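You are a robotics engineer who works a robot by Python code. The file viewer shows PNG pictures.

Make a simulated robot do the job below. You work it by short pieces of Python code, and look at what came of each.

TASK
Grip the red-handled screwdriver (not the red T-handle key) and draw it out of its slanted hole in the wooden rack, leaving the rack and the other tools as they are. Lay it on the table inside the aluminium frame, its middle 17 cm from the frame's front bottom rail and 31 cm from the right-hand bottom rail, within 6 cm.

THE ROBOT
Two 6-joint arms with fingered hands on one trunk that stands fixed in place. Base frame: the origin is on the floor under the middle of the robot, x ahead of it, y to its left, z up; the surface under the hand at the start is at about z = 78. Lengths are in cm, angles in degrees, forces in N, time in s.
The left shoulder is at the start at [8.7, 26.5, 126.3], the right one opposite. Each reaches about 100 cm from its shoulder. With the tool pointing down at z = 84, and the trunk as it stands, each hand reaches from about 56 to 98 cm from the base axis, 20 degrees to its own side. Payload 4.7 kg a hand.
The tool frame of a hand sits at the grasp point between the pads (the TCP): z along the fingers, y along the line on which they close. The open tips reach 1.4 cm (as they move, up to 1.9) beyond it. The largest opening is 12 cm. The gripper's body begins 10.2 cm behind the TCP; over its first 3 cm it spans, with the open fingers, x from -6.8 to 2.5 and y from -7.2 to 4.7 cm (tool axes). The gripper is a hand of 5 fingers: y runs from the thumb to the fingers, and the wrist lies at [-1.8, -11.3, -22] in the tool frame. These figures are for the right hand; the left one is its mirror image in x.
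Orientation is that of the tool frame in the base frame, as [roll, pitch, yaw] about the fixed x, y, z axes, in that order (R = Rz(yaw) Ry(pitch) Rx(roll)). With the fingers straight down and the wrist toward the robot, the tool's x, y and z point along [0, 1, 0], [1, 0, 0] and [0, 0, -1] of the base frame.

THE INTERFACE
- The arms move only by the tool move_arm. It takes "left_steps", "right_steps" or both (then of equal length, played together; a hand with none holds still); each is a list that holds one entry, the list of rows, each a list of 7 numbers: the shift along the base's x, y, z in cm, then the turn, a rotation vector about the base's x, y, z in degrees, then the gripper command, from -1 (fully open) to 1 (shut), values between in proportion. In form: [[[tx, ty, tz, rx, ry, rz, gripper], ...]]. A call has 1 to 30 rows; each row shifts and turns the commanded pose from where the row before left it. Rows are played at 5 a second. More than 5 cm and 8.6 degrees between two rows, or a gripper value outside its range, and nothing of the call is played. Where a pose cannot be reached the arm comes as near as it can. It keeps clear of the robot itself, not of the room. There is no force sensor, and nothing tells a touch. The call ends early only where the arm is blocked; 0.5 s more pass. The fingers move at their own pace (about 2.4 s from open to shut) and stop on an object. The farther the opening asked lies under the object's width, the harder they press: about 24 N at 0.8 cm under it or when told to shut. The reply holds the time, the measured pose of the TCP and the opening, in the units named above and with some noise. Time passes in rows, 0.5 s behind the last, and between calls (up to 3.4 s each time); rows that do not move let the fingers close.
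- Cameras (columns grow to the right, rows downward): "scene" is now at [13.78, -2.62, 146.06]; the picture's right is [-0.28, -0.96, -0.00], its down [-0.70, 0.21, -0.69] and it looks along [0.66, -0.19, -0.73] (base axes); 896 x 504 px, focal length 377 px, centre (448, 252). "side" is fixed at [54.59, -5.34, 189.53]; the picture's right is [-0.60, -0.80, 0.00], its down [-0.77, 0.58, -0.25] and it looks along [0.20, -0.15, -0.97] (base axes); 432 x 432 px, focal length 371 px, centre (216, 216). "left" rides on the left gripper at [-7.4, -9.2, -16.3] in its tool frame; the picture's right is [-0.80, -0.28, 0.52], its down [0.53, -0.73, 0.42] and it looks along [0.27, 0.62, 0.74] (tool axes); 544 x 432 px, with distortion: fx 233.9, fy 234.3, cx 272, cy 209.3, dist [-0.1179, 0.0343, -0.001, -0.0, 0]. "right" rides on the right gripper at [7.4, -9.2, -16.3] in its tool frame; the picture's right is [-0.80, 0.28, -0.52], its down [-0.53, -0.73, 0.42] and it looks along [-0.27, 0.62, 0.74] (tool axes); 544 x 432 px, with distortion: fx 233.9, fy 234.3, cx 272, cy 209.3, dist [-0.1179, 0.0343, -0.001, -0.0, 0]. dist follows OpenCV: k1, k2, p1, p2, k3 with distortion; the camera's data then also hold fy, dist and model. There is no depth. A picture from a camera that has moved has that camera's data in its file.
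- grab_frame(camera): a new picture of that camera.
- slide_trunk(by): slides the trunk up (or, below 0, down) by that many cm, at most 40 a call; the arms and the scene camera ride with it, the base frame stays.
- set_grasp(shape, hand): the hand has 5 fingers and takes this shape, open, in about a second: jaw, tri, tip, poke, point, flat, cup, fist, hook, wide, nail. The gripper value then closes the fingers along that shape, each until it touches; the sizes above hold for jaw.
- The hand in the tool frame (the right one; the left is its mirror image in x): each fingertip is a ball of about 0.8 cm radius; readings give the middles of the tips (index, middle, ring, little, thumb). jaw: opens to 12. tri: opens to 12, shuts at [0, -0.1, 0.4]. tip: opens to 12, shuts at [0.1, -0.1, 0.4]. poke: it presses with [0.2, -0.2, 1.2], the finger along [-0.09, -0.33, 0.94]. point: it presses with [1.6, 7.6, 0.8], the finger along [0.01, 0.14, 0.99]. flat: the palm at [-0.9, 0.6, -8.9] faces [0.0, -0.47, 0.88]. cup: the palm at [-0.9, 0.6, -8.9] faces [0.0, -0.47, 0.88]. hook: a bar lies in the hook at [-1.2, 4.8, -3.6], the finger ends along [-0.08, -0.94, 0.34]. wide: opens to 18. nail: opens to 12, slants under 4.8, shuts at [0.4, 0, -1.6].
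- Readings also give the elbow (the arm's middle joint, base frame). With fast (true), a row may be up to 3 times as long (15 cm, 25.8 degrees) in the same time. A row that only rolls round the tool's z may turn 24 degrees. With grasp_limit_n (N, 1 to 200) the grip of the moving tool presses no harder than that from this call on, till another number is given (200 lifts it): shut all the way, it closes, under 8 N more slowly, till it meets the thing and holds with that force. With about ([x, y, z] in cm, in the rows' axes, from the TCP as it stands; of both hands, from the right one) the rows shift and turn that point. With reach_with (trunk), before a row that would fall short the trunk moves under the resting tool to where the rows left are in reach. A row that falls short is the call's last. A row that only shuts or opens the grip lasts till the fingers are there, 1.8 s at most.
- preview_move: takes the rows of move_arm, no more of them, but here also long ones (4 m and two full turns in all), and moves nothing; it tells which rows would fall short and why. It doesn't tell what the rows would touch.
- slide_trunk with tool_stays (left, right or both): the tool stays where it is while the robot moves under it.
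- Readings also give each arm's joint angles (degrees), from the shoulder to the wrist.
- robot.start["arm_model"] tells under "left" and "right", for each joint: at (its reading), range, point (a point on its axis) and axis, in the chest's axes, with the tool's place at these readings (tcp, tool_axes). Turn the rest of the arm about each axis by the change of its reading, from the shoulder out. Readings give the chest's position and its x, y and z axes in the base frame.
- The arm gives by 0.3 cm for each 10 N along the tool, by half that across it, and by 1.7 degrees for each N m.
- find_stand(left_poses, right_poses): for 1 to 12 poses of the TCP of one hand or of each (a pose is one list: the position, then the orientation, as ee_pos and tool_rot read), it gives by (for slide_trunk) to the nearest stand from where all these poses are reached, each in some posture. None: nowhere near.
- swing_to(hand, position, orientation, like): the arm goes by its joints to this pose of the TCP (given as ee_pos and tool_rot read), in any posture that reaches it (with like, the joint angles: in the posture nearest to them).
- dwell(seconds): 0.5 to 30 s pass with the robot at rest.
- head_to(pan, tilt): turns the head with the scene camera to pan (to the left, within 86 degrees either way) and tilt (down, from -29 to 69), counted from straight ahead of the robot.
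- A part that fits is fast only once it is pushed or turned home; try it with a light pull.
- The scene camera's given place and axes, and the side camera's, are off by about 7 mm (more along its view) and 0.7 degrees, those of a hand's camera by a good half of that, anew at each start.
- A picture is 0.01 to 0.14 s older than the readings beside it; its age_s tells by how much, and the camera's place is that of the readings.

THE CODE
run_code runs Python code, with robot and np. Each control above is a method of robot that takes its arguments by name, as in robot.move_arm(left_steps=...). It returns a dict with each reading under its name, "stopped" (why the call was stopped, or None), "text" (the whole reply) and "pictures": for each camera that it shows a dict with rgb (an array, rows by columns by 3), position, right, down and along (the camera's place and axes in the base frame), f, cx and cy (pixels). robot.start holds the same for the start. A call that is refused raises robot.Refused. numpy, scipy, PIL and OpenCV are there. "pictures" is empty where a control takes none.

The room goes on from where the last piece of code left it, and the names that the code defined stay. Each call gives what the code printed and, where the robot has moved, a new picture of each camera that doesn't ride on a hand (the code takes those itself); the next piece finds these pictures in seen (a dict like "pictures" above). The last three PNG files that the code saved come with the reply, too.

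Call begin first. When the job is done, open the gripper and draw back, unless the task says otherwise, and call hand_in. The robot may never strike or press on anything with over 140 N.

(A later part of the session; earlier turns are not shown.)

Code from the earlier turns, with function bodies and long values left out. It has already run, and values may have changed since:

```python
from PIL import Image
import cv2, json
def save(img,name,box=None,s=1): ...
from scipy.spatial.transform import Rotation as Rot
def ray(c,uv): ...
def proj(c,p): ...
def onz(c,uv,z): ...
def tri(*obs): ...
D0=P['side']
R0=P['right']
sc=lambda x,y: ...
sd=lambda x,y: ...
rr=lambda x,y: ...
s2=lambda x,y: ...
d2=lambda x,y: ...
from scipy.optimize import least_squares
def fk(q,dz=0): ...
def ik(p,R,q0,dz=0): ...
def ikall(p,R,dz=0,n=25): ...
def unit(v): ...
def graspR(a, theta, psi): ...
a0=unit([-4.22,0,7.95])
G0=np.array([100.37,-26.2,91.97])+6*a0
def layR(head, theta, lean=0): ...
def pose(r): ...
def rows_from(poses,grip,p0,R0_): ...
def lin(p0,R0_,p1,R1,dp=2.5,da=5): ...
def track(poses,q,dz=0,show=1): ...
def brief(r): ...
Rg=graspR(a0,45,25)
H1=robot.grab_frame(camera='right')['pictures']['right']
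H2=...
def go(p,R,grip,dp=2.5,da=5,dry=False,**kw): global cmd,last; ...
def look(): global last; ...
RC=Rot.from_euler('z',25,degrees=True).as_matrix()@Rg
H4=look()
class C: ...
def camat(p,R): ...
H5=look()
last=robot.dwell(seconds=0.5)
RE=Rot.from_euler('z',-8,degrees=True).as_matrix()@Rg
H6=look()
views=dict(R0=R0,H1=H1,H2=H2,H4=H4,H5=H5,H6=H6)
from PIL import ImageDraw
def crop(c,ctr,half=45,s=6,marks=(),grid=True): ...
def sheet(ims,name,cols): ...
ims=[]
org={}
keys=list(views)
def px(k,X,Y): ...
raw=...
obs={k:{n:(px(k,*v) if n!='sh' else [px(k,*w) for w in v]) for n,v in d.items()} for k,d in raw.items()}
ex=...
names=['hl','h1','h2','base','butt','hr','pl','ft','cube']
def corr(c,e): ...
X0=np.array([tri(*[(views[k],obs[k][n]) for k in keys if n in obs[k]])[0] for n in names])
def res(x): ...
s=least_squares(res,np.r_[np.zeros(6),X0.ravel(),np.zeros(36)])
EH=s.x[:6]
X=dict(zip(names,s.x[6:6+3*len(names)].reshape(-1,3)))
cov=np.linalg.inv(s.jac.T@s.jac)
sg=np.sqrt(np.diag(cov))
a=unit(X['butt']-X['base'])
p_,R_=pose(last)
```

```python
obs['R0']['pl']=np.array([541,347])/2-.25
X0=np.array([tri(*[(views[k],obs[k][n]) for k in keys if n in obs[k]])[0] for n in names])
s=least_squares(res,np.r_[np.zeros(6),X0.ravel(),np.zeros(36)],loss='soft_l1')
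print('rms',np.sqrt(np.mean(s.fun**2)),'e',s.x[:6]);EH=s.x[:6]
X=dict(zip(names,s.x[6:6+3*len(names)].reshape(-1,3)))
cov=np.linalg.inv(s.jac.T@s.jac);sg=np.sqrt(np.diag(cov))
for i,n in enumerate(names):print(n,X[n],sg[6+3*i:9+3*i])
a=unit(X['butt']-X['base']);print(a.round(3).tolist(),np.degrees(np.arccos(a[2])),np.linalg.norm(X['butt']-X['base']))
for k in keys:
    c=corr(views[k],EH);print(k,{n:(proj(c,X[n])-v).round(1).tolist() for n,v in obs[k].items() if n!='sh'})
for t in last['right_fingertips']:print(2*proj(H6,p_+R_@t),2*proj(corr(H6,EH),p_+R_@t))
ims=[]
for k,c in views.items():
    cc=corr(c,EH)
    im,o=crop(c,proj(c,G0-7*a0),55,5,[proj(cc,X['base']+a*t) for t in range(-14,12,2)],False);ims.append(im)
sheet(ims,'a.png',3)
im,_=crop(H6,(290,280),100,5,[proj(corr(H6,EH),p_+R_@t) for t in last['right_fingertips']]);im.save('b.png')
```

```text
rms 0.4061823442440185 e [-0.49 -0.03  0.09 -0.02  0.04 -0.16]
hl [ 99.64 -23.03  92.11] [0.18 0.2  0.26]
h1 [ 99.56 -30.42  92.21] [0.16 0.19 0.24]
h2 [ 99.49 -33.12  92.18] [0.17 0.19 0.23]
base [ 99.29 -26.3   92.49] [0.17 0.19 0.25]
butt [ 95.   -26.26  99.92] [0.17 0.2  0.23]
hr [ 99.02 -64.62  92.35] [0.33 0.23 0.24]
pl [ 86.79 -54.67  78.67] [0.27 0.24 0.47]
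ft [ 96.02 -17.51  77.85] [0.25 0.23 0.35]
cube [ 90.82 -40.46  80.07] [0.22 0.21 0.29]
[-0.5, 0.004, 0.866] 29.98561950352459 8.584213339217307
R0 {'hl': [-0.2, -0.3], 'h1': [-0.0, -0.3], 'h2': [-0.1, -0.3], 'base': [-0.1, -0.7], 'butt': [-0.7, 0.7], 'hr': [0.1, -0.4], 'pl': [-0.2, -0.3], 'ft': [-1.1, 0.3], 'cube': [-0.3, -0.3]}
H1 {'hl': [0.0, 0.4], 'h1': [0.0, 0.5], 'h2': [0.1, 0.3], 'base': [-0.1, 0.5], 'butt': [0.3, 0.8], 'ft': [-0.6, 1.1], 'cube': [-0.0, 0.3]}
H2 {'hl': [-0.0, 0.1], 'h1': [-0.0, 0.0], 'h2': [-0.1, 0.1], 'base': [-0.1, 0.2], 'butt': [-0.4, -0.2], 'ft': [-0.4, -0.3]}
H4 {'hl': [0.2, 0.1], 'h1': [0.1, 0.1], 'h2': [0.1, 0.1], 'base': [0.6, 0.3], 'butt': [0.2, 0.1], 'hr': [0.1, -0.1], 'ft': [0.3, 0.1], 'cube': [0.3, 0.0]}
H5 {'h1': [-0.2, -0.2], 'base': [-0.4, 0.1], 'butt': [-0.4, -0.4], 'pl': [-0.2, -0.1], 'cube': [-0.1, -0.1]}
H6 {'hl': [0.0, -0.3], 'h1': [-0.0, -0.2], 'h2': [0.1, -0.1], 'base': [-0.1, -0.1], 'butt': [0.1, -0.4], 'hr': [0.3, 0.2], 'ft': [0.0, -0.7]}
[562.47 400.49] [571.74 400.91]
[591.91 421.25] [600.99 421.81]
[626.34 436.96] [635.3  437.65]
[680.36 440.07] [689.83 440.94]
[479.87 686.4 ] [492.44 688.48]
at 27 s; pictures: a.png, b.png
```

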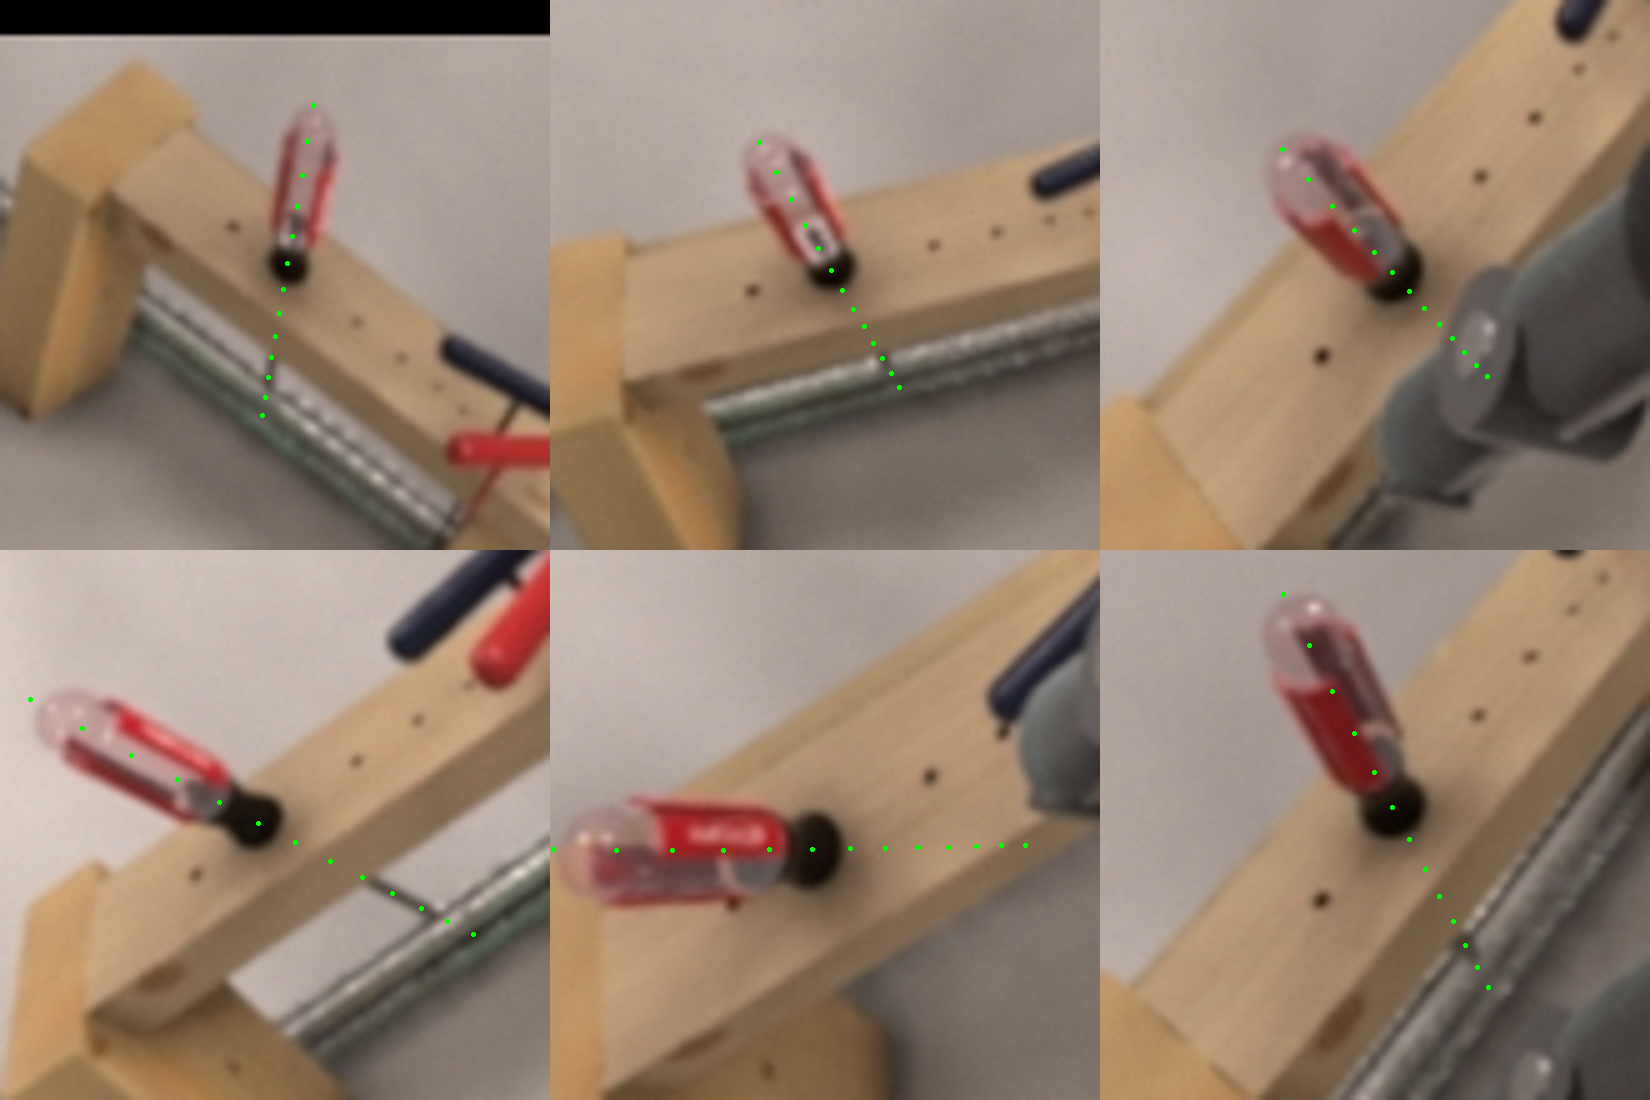

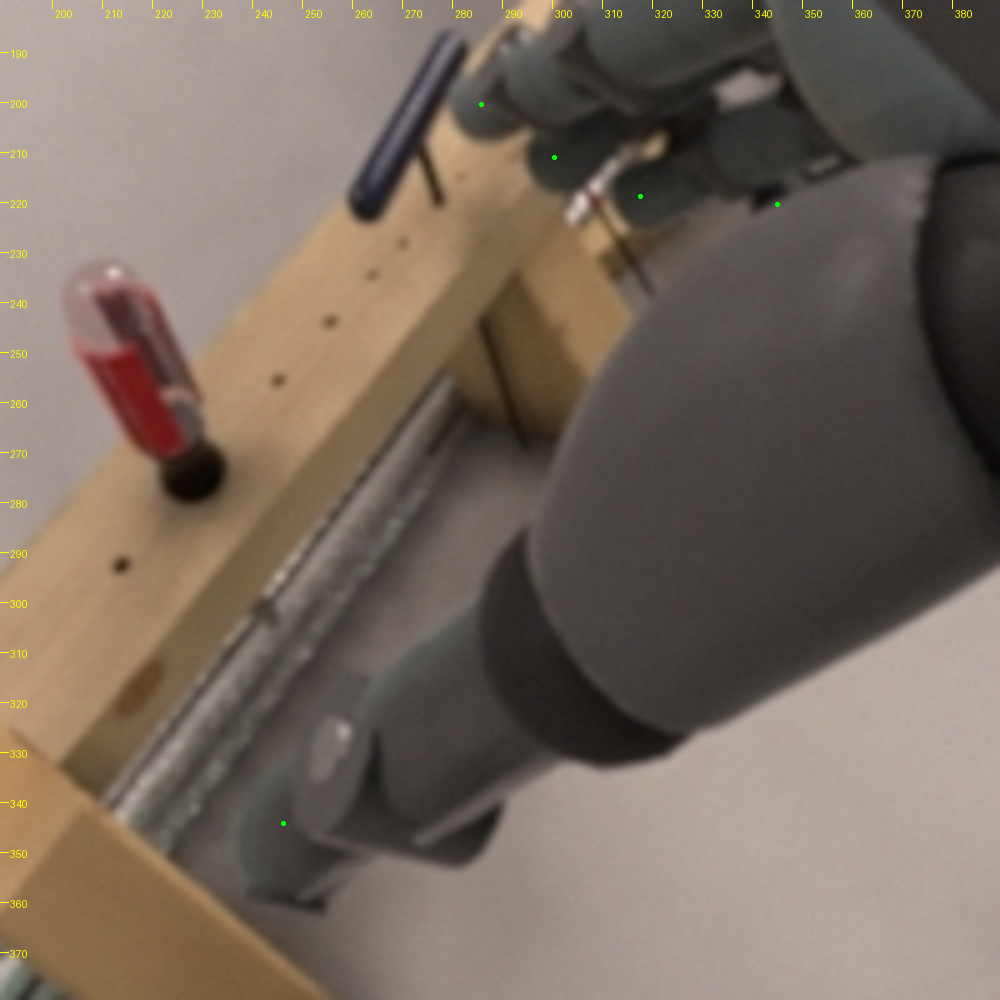

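```python
def grip(g,n=2,**kw):
    global last
    last=robot.move_arm(right_steps=[[[0,0,0,0,0,0,g]]*n],**kw)
    print(last['stopped'],last['right_gripper_width'],last['right_fingertips'],last['right_ee_pos'],last['right_tool_rot'])
grip(1-2.5/6,4)
Hc=look();p_,R_=pose(last)
im,_=crop(Hc,(280,260),80,6,[proj(corr(Hc,EH),p_+R_@t) for t in last['right_fingertips']]);im.save('a.png')
grip(0,3)
```

```text
None 2.34 [[0.7, 1.94, 0.51], [-1.37, 2.06, 0.53], [-3.35, 2.1, -0.04], [-5.02, 2.33, -1.43], [-0.01, -2.22, 0.39]] [82.96, -25.89, 98.64] [148.7, -67.8, 43.6]
None 5.65 [[0.71, 3.82, 0.43], [-1.29, 3.83, 0.5], [-3.32, 3.86, -0.08], [-5.09, 4.11, -1.34], [-0.03, -3.88, 0.34]] [82.96, -25.91, 98.65] [148.7, -67.8, 43.6]
at 32 s; pictures: scene, side, a.png
```

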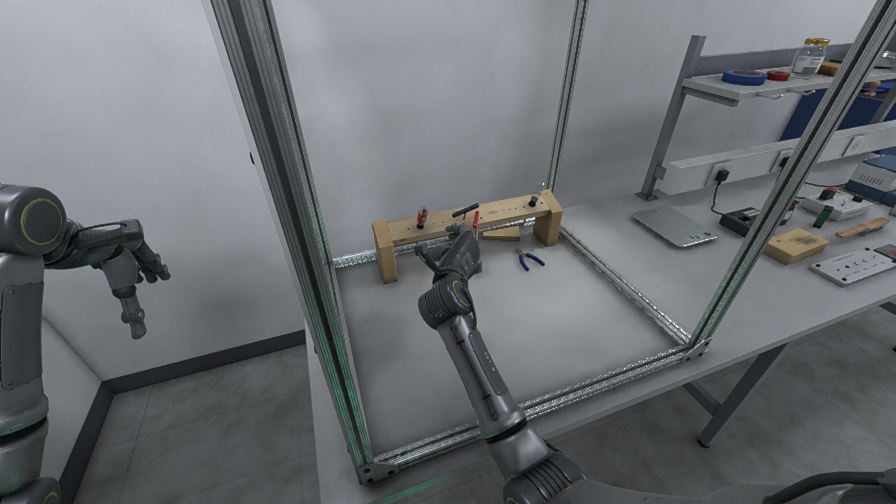

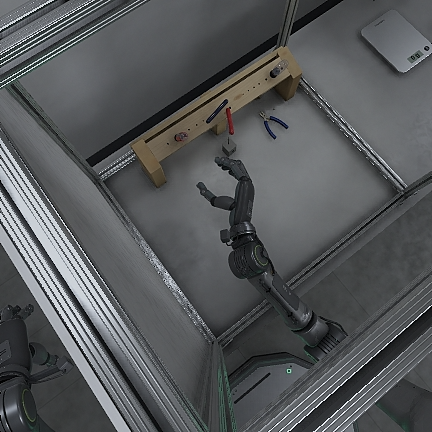

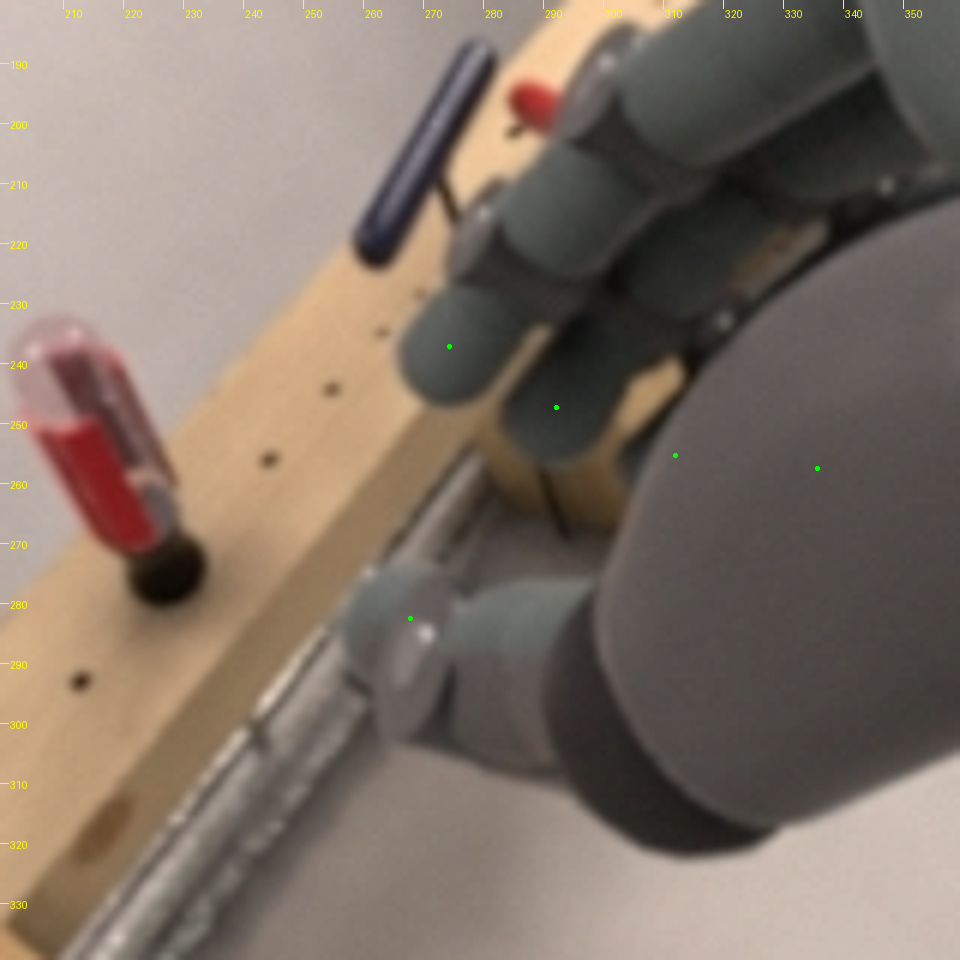

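```python
TH=40
Rg=graspR(a,TH,25)
off=np.array([-0.2,-0.1,0.4])
SG=5.3
G=X['base']+a*SG-Rg@off
print(G)
track([(G+a*t,Rg) for t in (0,4,8,12,16)],np.array(last['right_joint angles']))
go(G-Rg[:,2]*5.5,Rg,0,dp=1.5)
H7=look();p_,R_=pose(last);print(p_-(G-Rg[:,2]*5.5))
cc=corr(H7,EH)
im,_=crop(H7,(260,260),80,6,[proj(cc,p_+R_@t) for t in last['right_fingertips']]+[proj(cc,X['base']+a*t) for t in (0,2,4,6,8.58)]+[proj(cc,X[n]) for n in('hl','h1','h2')]);im.save('a.png')
```

```text
[ 96.34 -26.44  97.37]
0 [ 96.3 -26.4  97.4] [ 42.   7.   0.  58. -58. -27. 139.] e0.00 elb [ 39. -28.  96.] wr [ 72. -24.  98.]
1 [ 94.3 -26.4 100.8] [ 40.   7.   0.  69. -46. -32. 125.] e0.00 elb [ 38. -28.  95.] wr [ 70. -24. 101.]
2 [ 92.3 -26.4 104.3] [ 38.   8.   0.  78. -38. -38. 116.] e0.00 elb [ 37. -29.  94.] wr [ 68. -24. 105.]
3 [ 90.3 -26.4 107.8] [ 38.   8.   0.  86. -33. -43. 109.] e0.00 elb [ 37. -29.  94.] wr [ 66. -24. 108.]
4 [ 88.3 -26.4 111.2] [ 38.   8.   0.  93. -29. -49. 104.] e0.00 elb [ 37. -29.  94.] wr [ 64. -24. 112.]
err [-0.07 -0.11 -0.19] [-0.   -0.15  0.27]
{'stopped': None, 'time': 33.9, 'right_ee_pos': [91.19, -28.33, 98.35], 'right_tool_rot': [134.0, -72.5, 66.9], 'right_gripper_width': 5.65, 'right_joint angles': [33.6, 7.9, 0.0, 75.6, -43.8, -31.2, 122.9], 'right_elbow': [34.07, -30.0, 92.47], 'chest position': [0.59, 0.16, 125.73]}
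[-0.04 -0.16 -0.21]
at 34 s; pictures: scene, side, a.png
```

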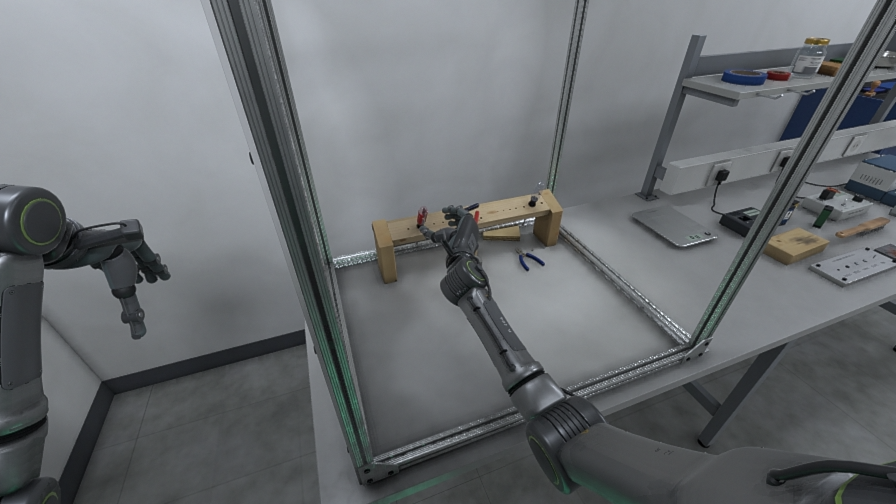

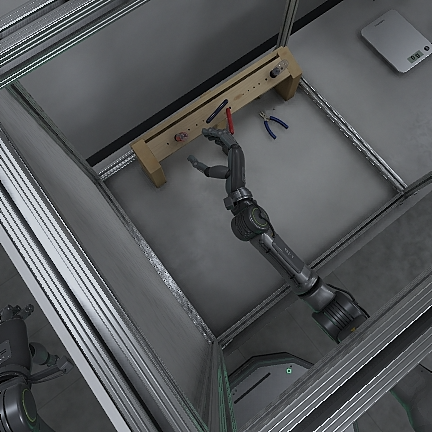

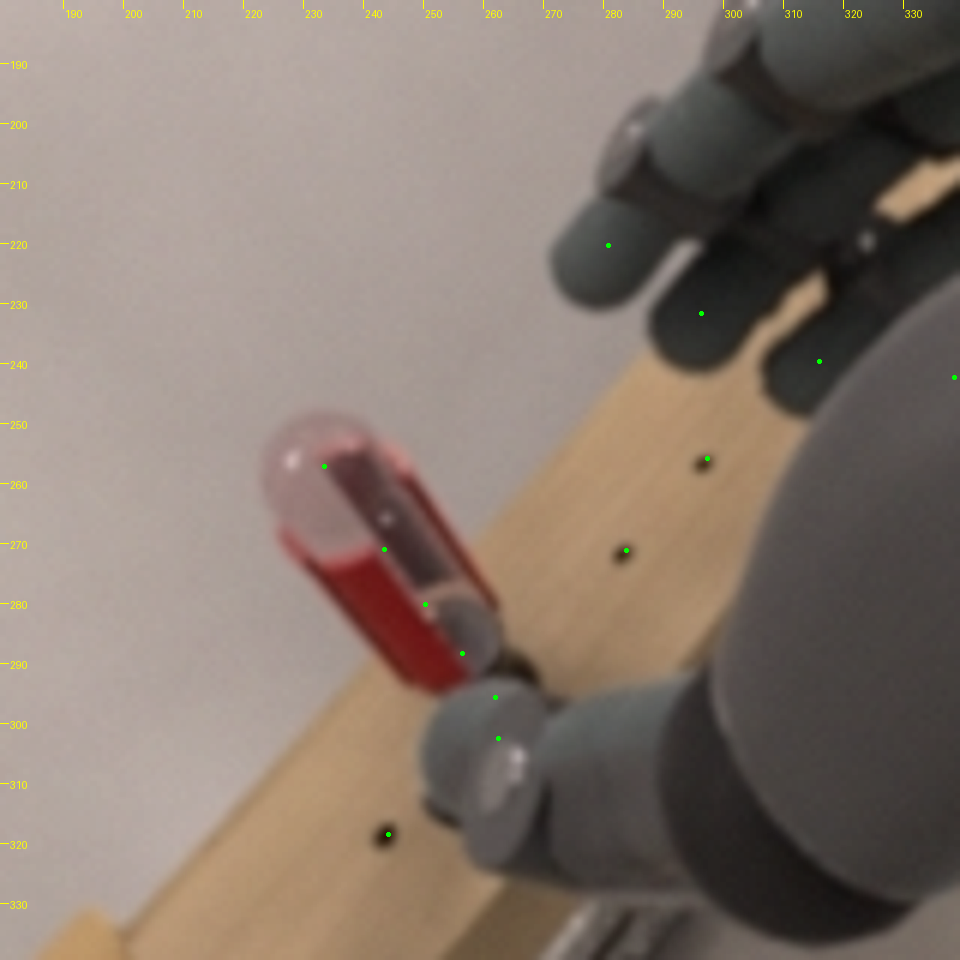

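```python
go(G,Rg,0,dp=0.8)
last=robot.dwell(seconds=0.5)
p_,R_=pose(last);print(p_-G)
if np.linalg.norm(p_-G)>0.1:
    go(G,Rg,0)
H8=look();p_,R_=pose(last);print(p_-G, 'axis pt in tool',R_.T@(X['base']+a*SG-p_))
cc=corr(H8,EH)
im,_=crop(H8,(270,260),80,6,[proj(cc,p_+R_@t) for t in last['right_fingertips']]+[proj(cc,X['base']+a*t) for t in (0,SG,8.58)]+[proj(cc,X[n]) for n in('hl','h1','h2')]);im.save('a.png')
D=robot.grab_frame(camera='side')['pictures']['side'];save(D['rgb'],'b.png',(140,90,260,210),7)
```

```text
err [0.1  0.   0.09] [ 0.01 -0.12 -0.23]
{'stopped': None, 'time': 36.4, 'right_ee_pos': [96.44, -26.44, 97.46], 'right_tool_rot': [134.1, -72.5, 66.3], 'right_gripper_width': 5.65, 'right_joint angles': [41.7, 6.9, 0.0, 59.4, -57.9, -27.6, 138.5], 'right_elbow': [38.95, -27.81, 96.28], 'chest position': [0.7, 0.05, 125.83]}
[ 0.11 -0.02  0.08]
err [-0.12  0.09  0.07] [-0.06 -0.02 -0.14]
{'stopped': None, 'time': 37.5, 'right_ee_pos': [96.22, -26.35, 97.44], 'right_tool_rot': [134.3, -72.4, 66.2], 'right_gripper_width': 5.65, 'right_joint angles': [41.4, 6.9, 0.0, 59.8, -57.7, -27.7, 138.2], 'right_elbow': [38.46, -27.79, 96.1], 'chest position': [0.69, 0.05, 125.83]}
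[-0.11  0.09  0.06] axis pt in tool [-0.27  0.01  0.48]
at 38 s; pictures: scene, side, a.png, b.png
```

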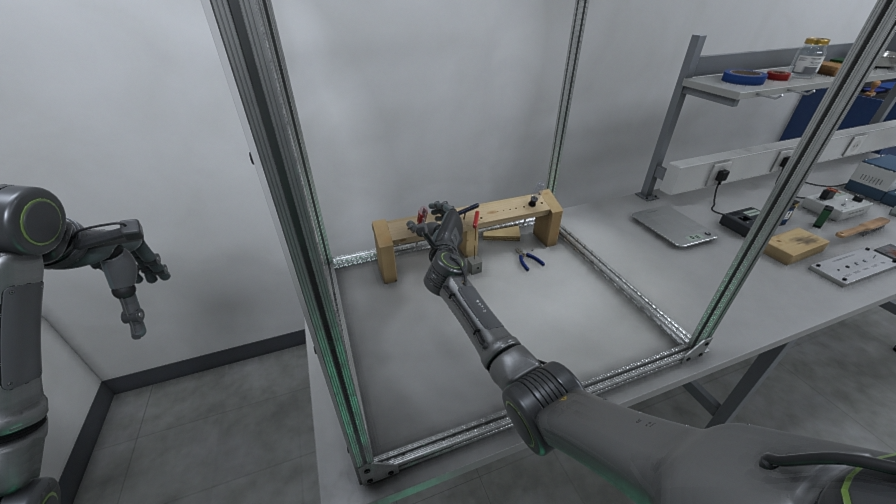

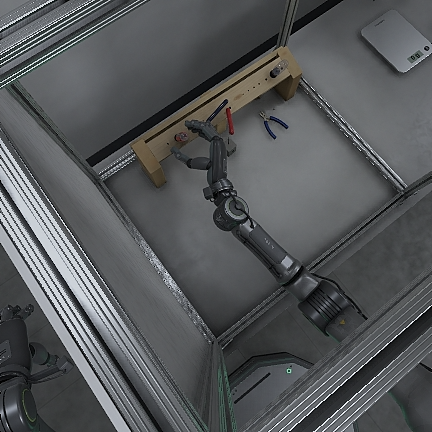

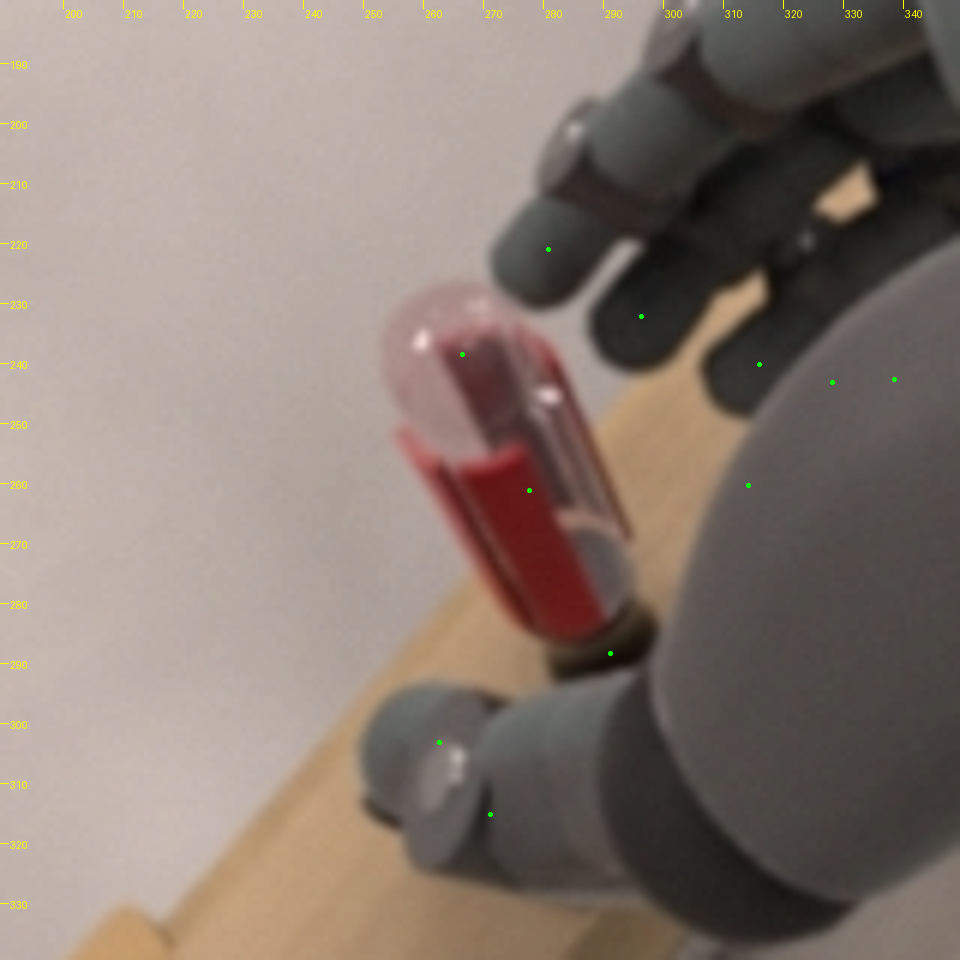

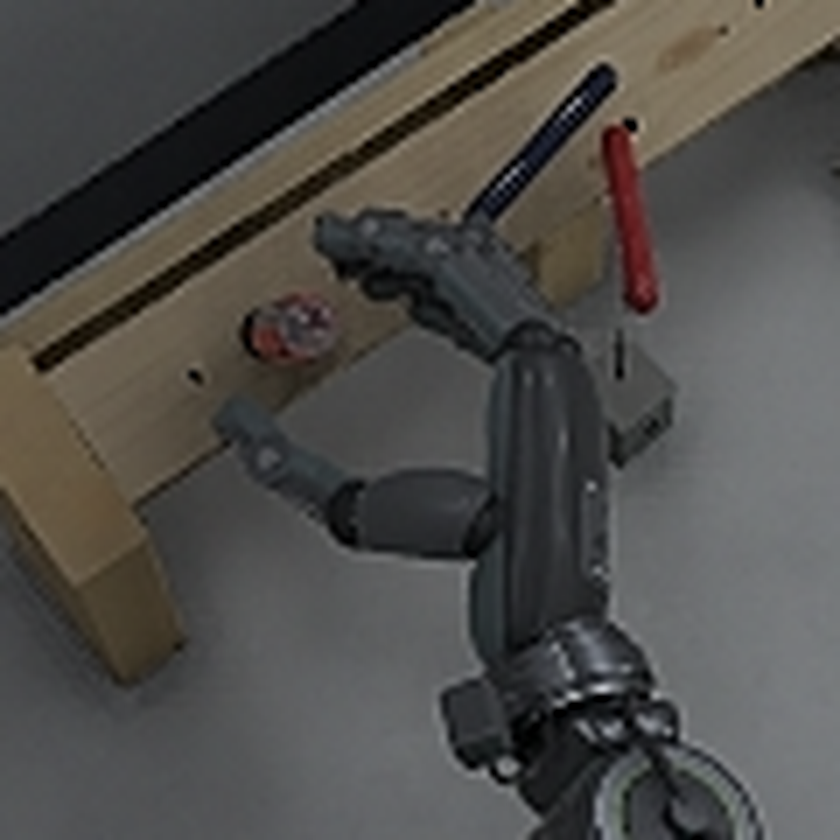

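```python
grip(1-3.6/6,2)
grip(1,5,grasp_limit_n=7)
grip(1,3,grasp_limit_n=18)
H9=look();p_,R_=pose(last);print(p_-G, 'axis pt in tool',R_.T@(X['base']+a*SG-p_))
cc=corr(H9,EH)
im,_=crop(H9,(270,260),80,6,[proj(cc,p_+R_@t) for t in last['right_fingertips']]+[proj(cc,X['base']+a*t) for t in (0,SG,8.58)]+[proj(cc,X[n]) for n in('hl','h1','h2')]);im.save('a.png')
D=robot.grab_frame(camera='side')['pictures']['side'];save(D['rgb'],'b.png',(140,90,260,210),7)
```

```text
None 3.49 [[0.68, 2.57, 0.51], [-1.33, 2.61, 0.54], [-3.33, 2.76, 0.03], [-5.12, 2.97, -1.38], [0.05, -2.76, 0.38]] [96.23, -26.35, 97.44] [134.3, -72.4, 66.2]
None 1.94 [[0.76, 1.94, 0.47], [-1.34, 1.77, 0.43], [-3.32, 1.3, 0.02], [-5.11, 1.49, -1.39], [-0.08, -1.78, 0.3]] [96.25, -26.39, 97.4] [134.3, -72.4, 66.2]
None 1.81 [[0.6, 1.85, 0.5], [-1.34, 1.7, 0.49], [-3.32, 1.3, 0.02], [-5.11, 1.49, -1.39], [-0.04, -1.61, 0.3]] [96.24, -26.4, 97.41] [134.0, -72.4, 66.4]
[-0.1   0.05  0.04] axis pt in tool [-0.24 -0.03  0.48]
at 43 s; pictures: scene, side, a.png, b.png
```

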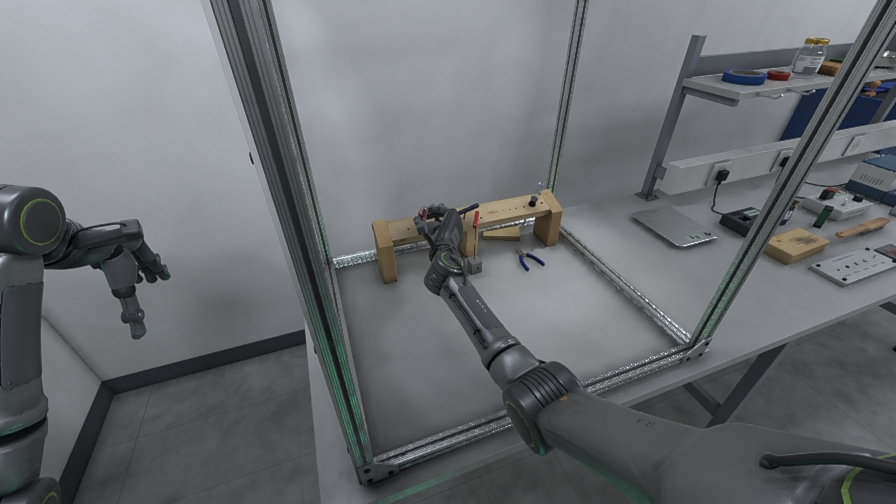

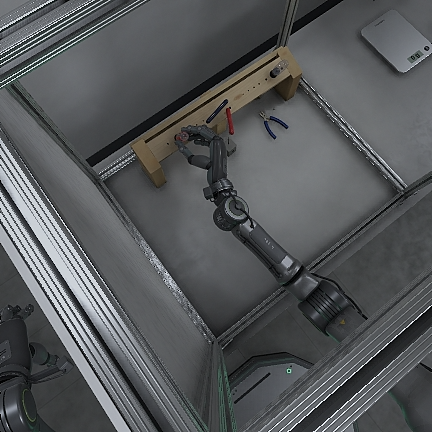

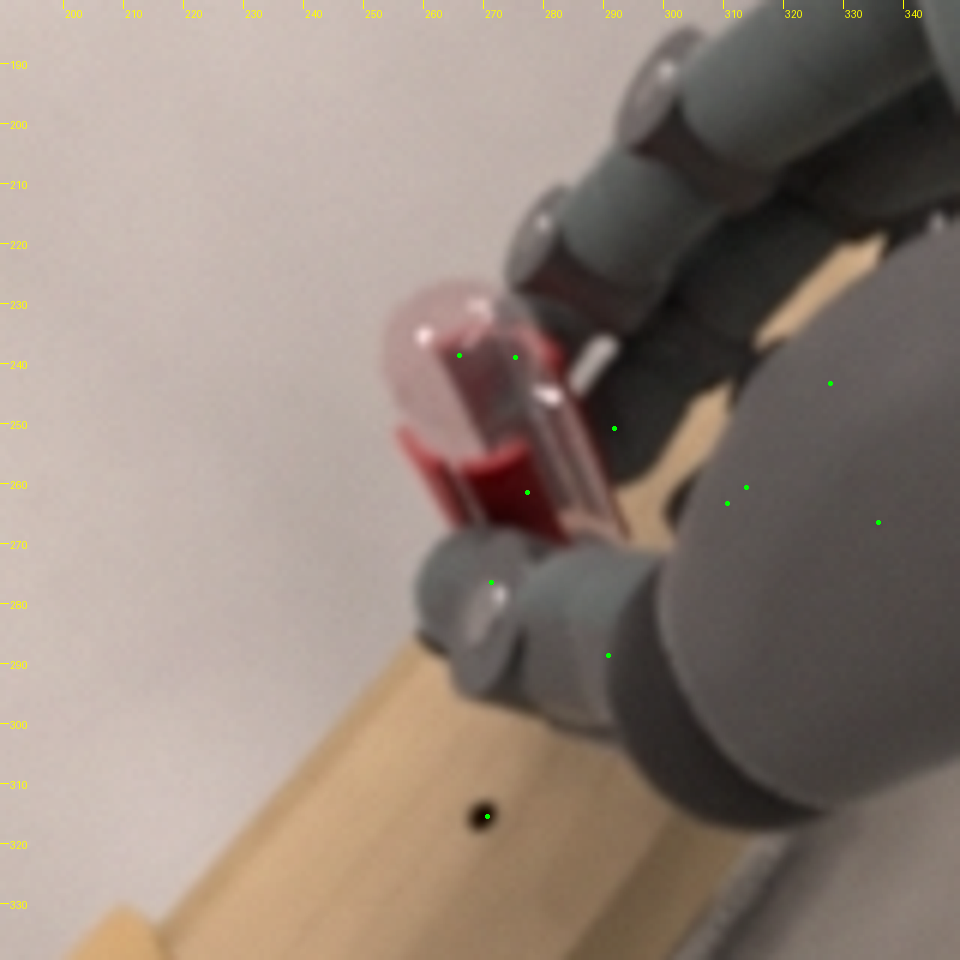

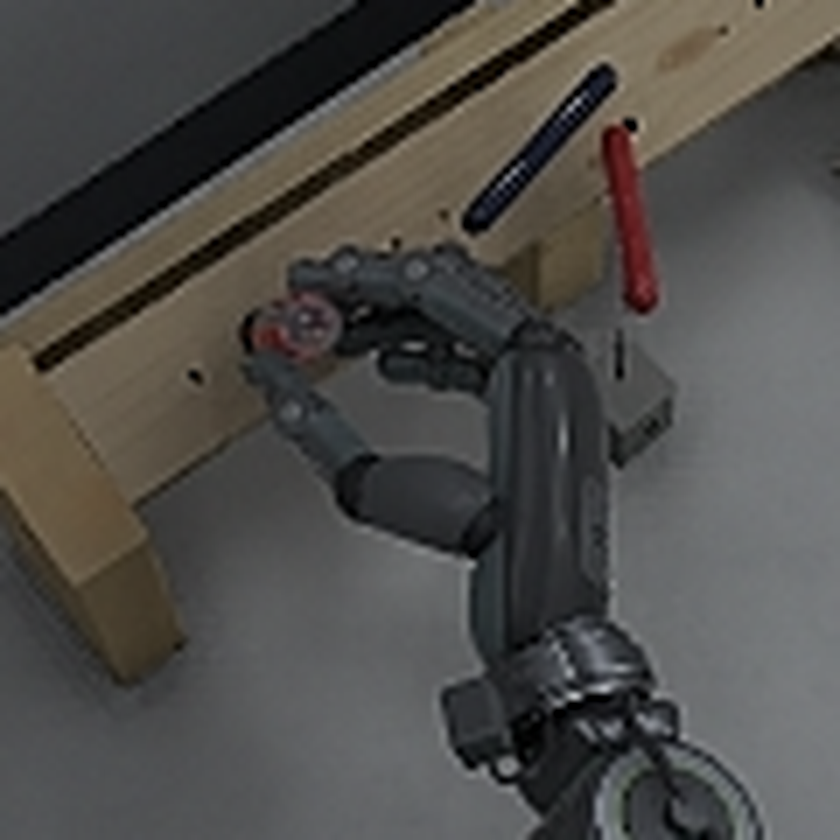

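```python
pG,RG=pose(last)
aT=RG.T@a; bT=RG.T@(X['base']-pG)
def pull(d,step=0.4):
    global last
    n=int(np.ceil(abs(d)/step))
    last=robot.move_arm(right_steps=[[[*map(float,a*d/n),0,0,0,1]]*n]);brief(last)
def check(name='a.png',half=110):
    H=look();p_,R_=pose(last);cc=corr(H,EH)
    d=p_-pG;print('along',d@a,'lateral',d-a*(d@a),'rot',np.degrees(Rot.from_matrix(R_@RG.T).as_rotvec()),last['right_gripper_width'],last['right_fingertips'])
    im,_=crop(H,(290,290),half,4,[proj(cc,p_+R_@(bT+aT*t)) for t in (-12,0,SG,8.58)]+[proj(cc,X[n]) for n in('hl','h1','h2','ft')]);im.save(name)
    D=robot.grab_frame(camera='side')['pictures']['side'];save(D['rgb'],'b.png',(120,30,320,210),5)
    S=robot.grab_frame(camera='scene')['pictures']['scene'];save(S['rgb'],'c.png',(360,150,580,300),5)
    return H
pull(3)
H10=check()
```

```text
{'stopped': None, 'time': 44.6, 'right_ee_pos': [94.92, -26.4, 99.82], 'right_tool_rot': [134.3, -72.4, 66.3], 'right_gripper_width': 1.78, 'right_joint angles': [39.4, 6.9, 0.0, 67.8, -48.8, -31.1, 127.8], 'right_elbow': [37.51, -28.14, 94.85], 'chest position': [0.73, 0.04, 125.83]}
along 2.7756896167458502 lateral [ 0.03 -0.03  0.02] rot [0.04 0.08 0.09] 1.78 [[0.6, 1.82, 0.42], [-1.34, 1.7, 0.49], [-3.32, 1.3, 0.02], [-5.11, 1.49, -1.39], [-0.04, -1.81, 0.29]]
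at 45 s; pictures: scene, side, a.png, b.png, c.png
```

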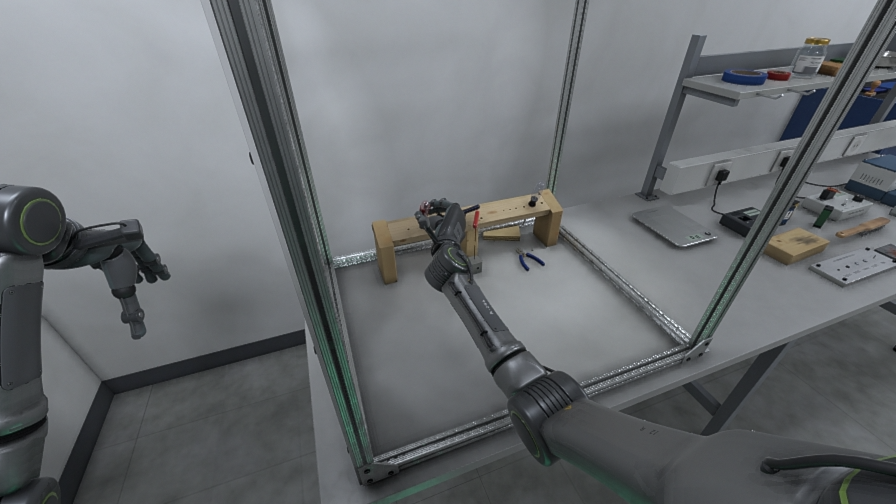

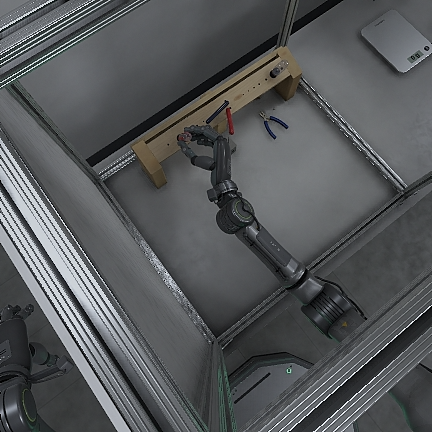

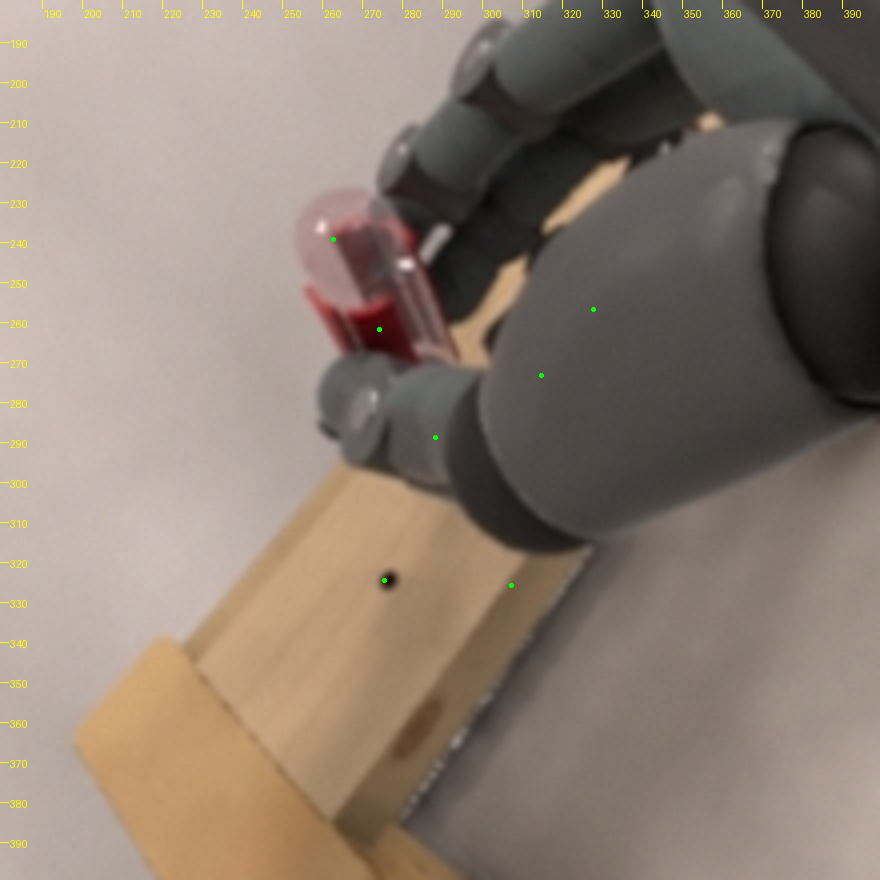

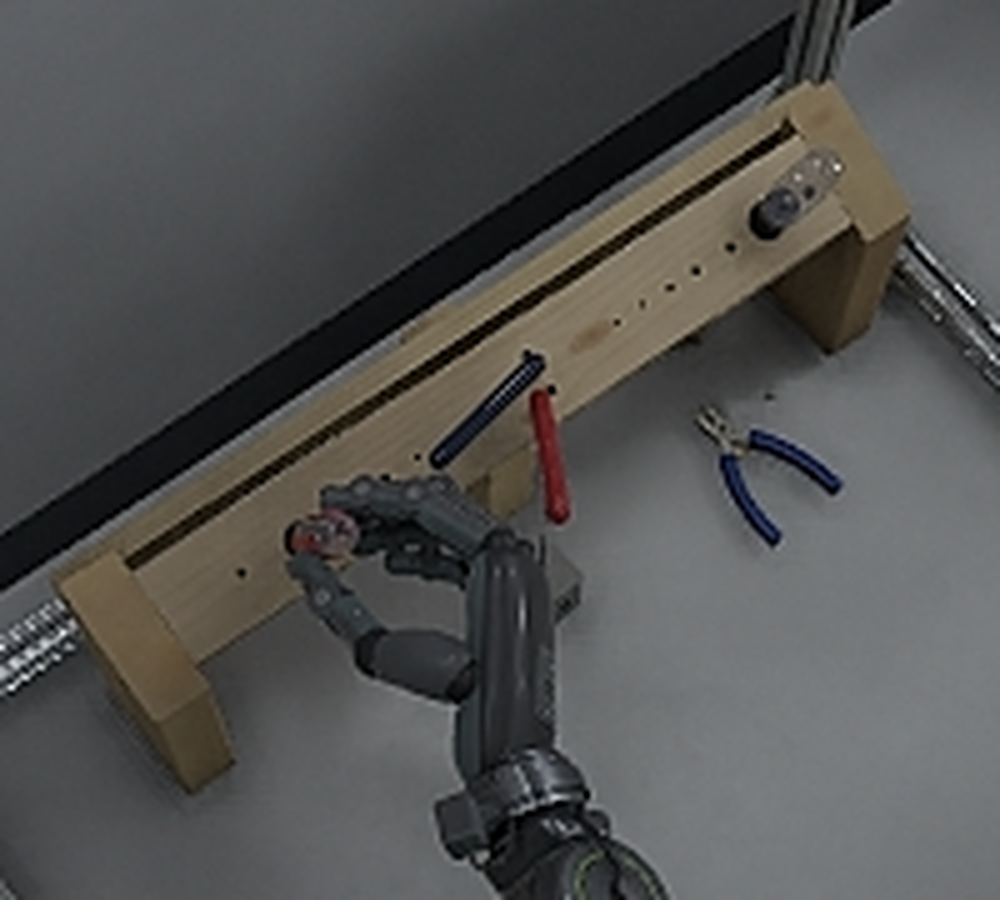

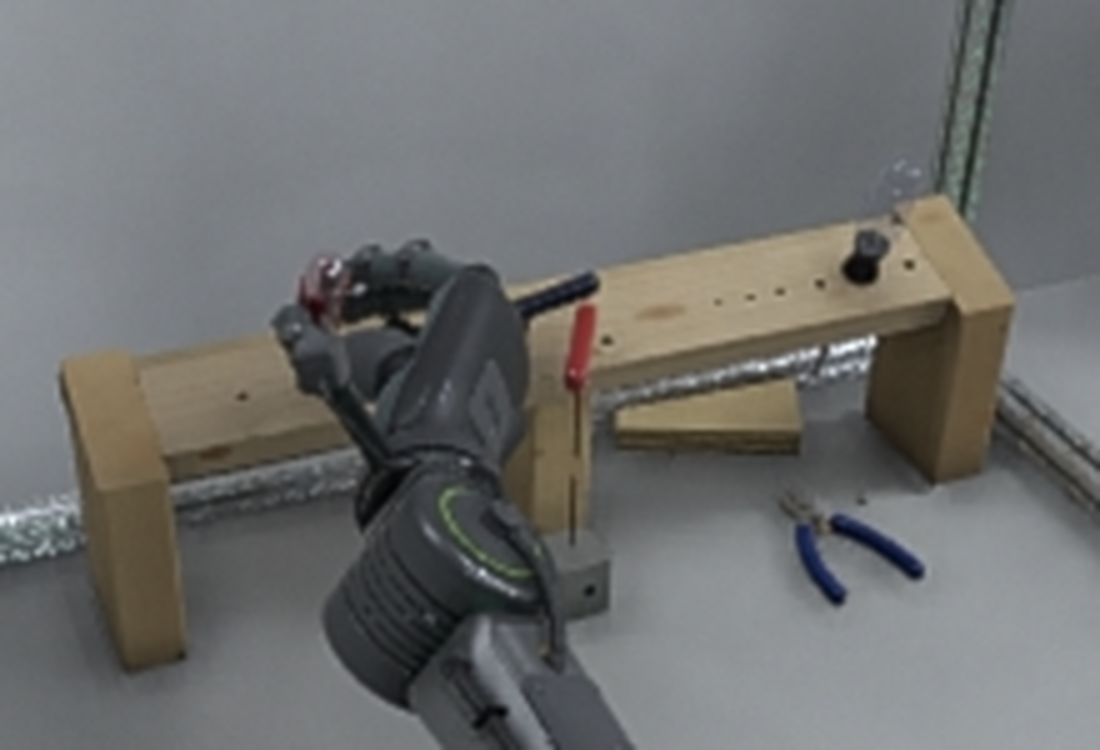

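```python
def shift(A,B,box):
    x0,y0,x1,y1=box
    a_=cv2.cvtColor(A,cv2.COLOR_RGB2GRAY).astype(np.float32);b_=cv2.cvtColor(B,cv2.COLOR_RGB2GRAY).astype(np.float32)
    W=np.array([[1,0,x0],[0,1,y0]],np.float32)
    cc_,W=cv2.findTransformECC(a_[y0:y1,x0:x1],b_,W,cv2.MOTION_TRANSLATION,(3,100,1e-6),None,3)
    return (W[:,2]-[x0,y0]).round(2),round(cc_,3)
boxes=dict(ltop=(133,141,150,160),hl=(163,139,173,149),lfoot=(151,176,170,190),rtop=(280,48,303,80),rfoot=(276,88,297,103),holes=(245,76,268,96),redT=(225,108,236,128),pl=(256,108,291,142),scale=(360,5,431,75))
def rack():
    D=robot.grab_frame(camera='side')['pictures']['side']
    for n,b in boxes.items():
        try: print(n,shift(D0['rgb'],D['rgb'],b),end='; ')
        except Exception as e: print(n,'fail',end='; ')
    print();return D
D=rack()
sheet([crop(D0,(165,155),40,8)[0],crop(D,(165,155),40,8)[0]],'a.png',2)
```

```text
ltop (array([0.38, 0.69]), 0.931); hl (array([0.27, 0.82]), 0.886); lfoot (array([0.3 , 0.39]), 0.949); rtop (array([-0.07, -0.07]), 0.986); rfoot (array([-0.08, -0.06]), 0.997); holes (array([-0.03,  0.21]), 0.985); redT (array([0.17, 0.5 ]), 0.988); pl (array([ 0.01, -0.02]), 0.999); scale (array([-0.02, -0.01]), 0.999);
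at 45 s; pictures: a.png
```

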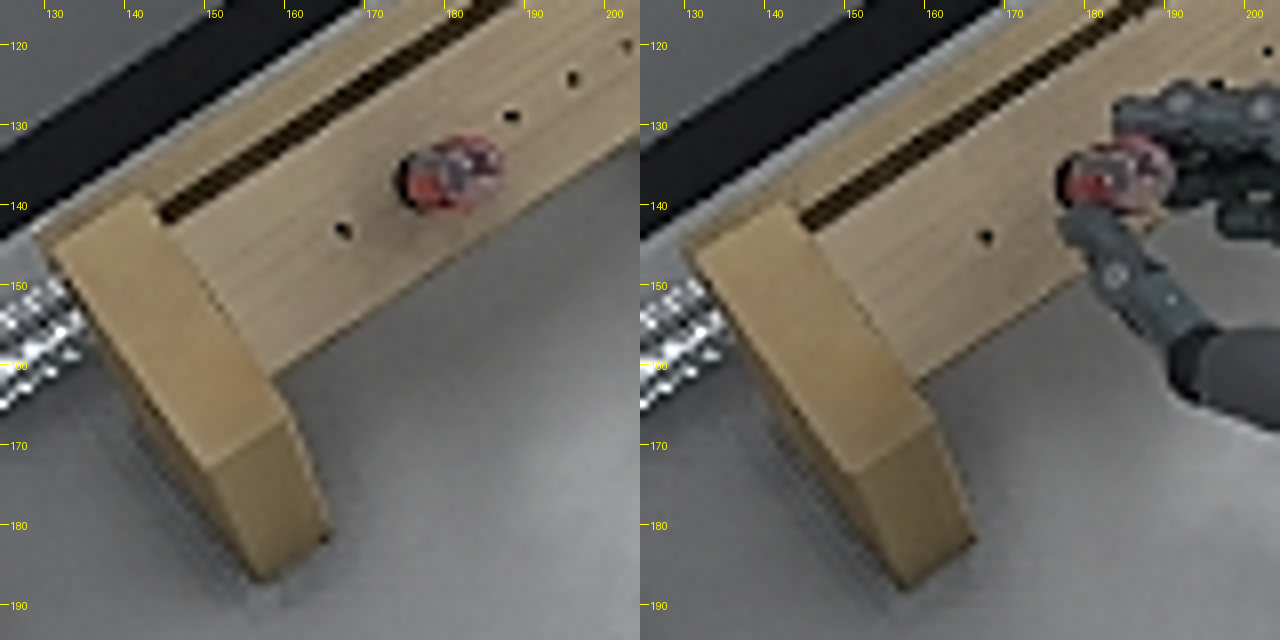

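```python
pull(2,0.25)
H11=check();D=rack()
```

```text
{'stopped': None, 'time': 47.2, 'right_ee_pos': [93.57, -26.41, 101.53], 'right_tool_rot': [134.5, -72.4, 66.1], 'right_gripper_width': 1.78, 'right_joint angles': [38.3, 7.0, 0.0, 73.1, -43.7, -33.9, 121.7], 'right_elbow': [36.96, -28.64, 94.6], 'chest position': [0.68, 0.04, 125.83]}
along 4.900173342016076 lateral [-0.18 -0.04 -0.1 ] rot [0.06 0.14 0.18] 1.78 [[0.6, 1.82, 0.42], [-1.34, 1.7, 0.49], [-3.32, 1.3, 0.02], [-5.11, 1.49, -1.39], [-0.04, -1.81, 0.29]]
ltop (array([0.46, 0.83]), 0.917); hl (array([0.44, 1.  ]), 0.847); lfoot (array([0.44, 0.58]), 0.961); rtop (array([-0.07, -0.08]), 0.986); rfoot (array([-0.21, -0.02]), 0.997); holes (array([-0.09,  0.27]), 0.985); redT (array([0.23, 0.65]), 0.989); pl (array([-0.  , -0.03]), 0.999); scale (array([-0.02, -0.01]), 0.999);
at 48 s; pictures: scene, side, a.png, b.png, c.png
```

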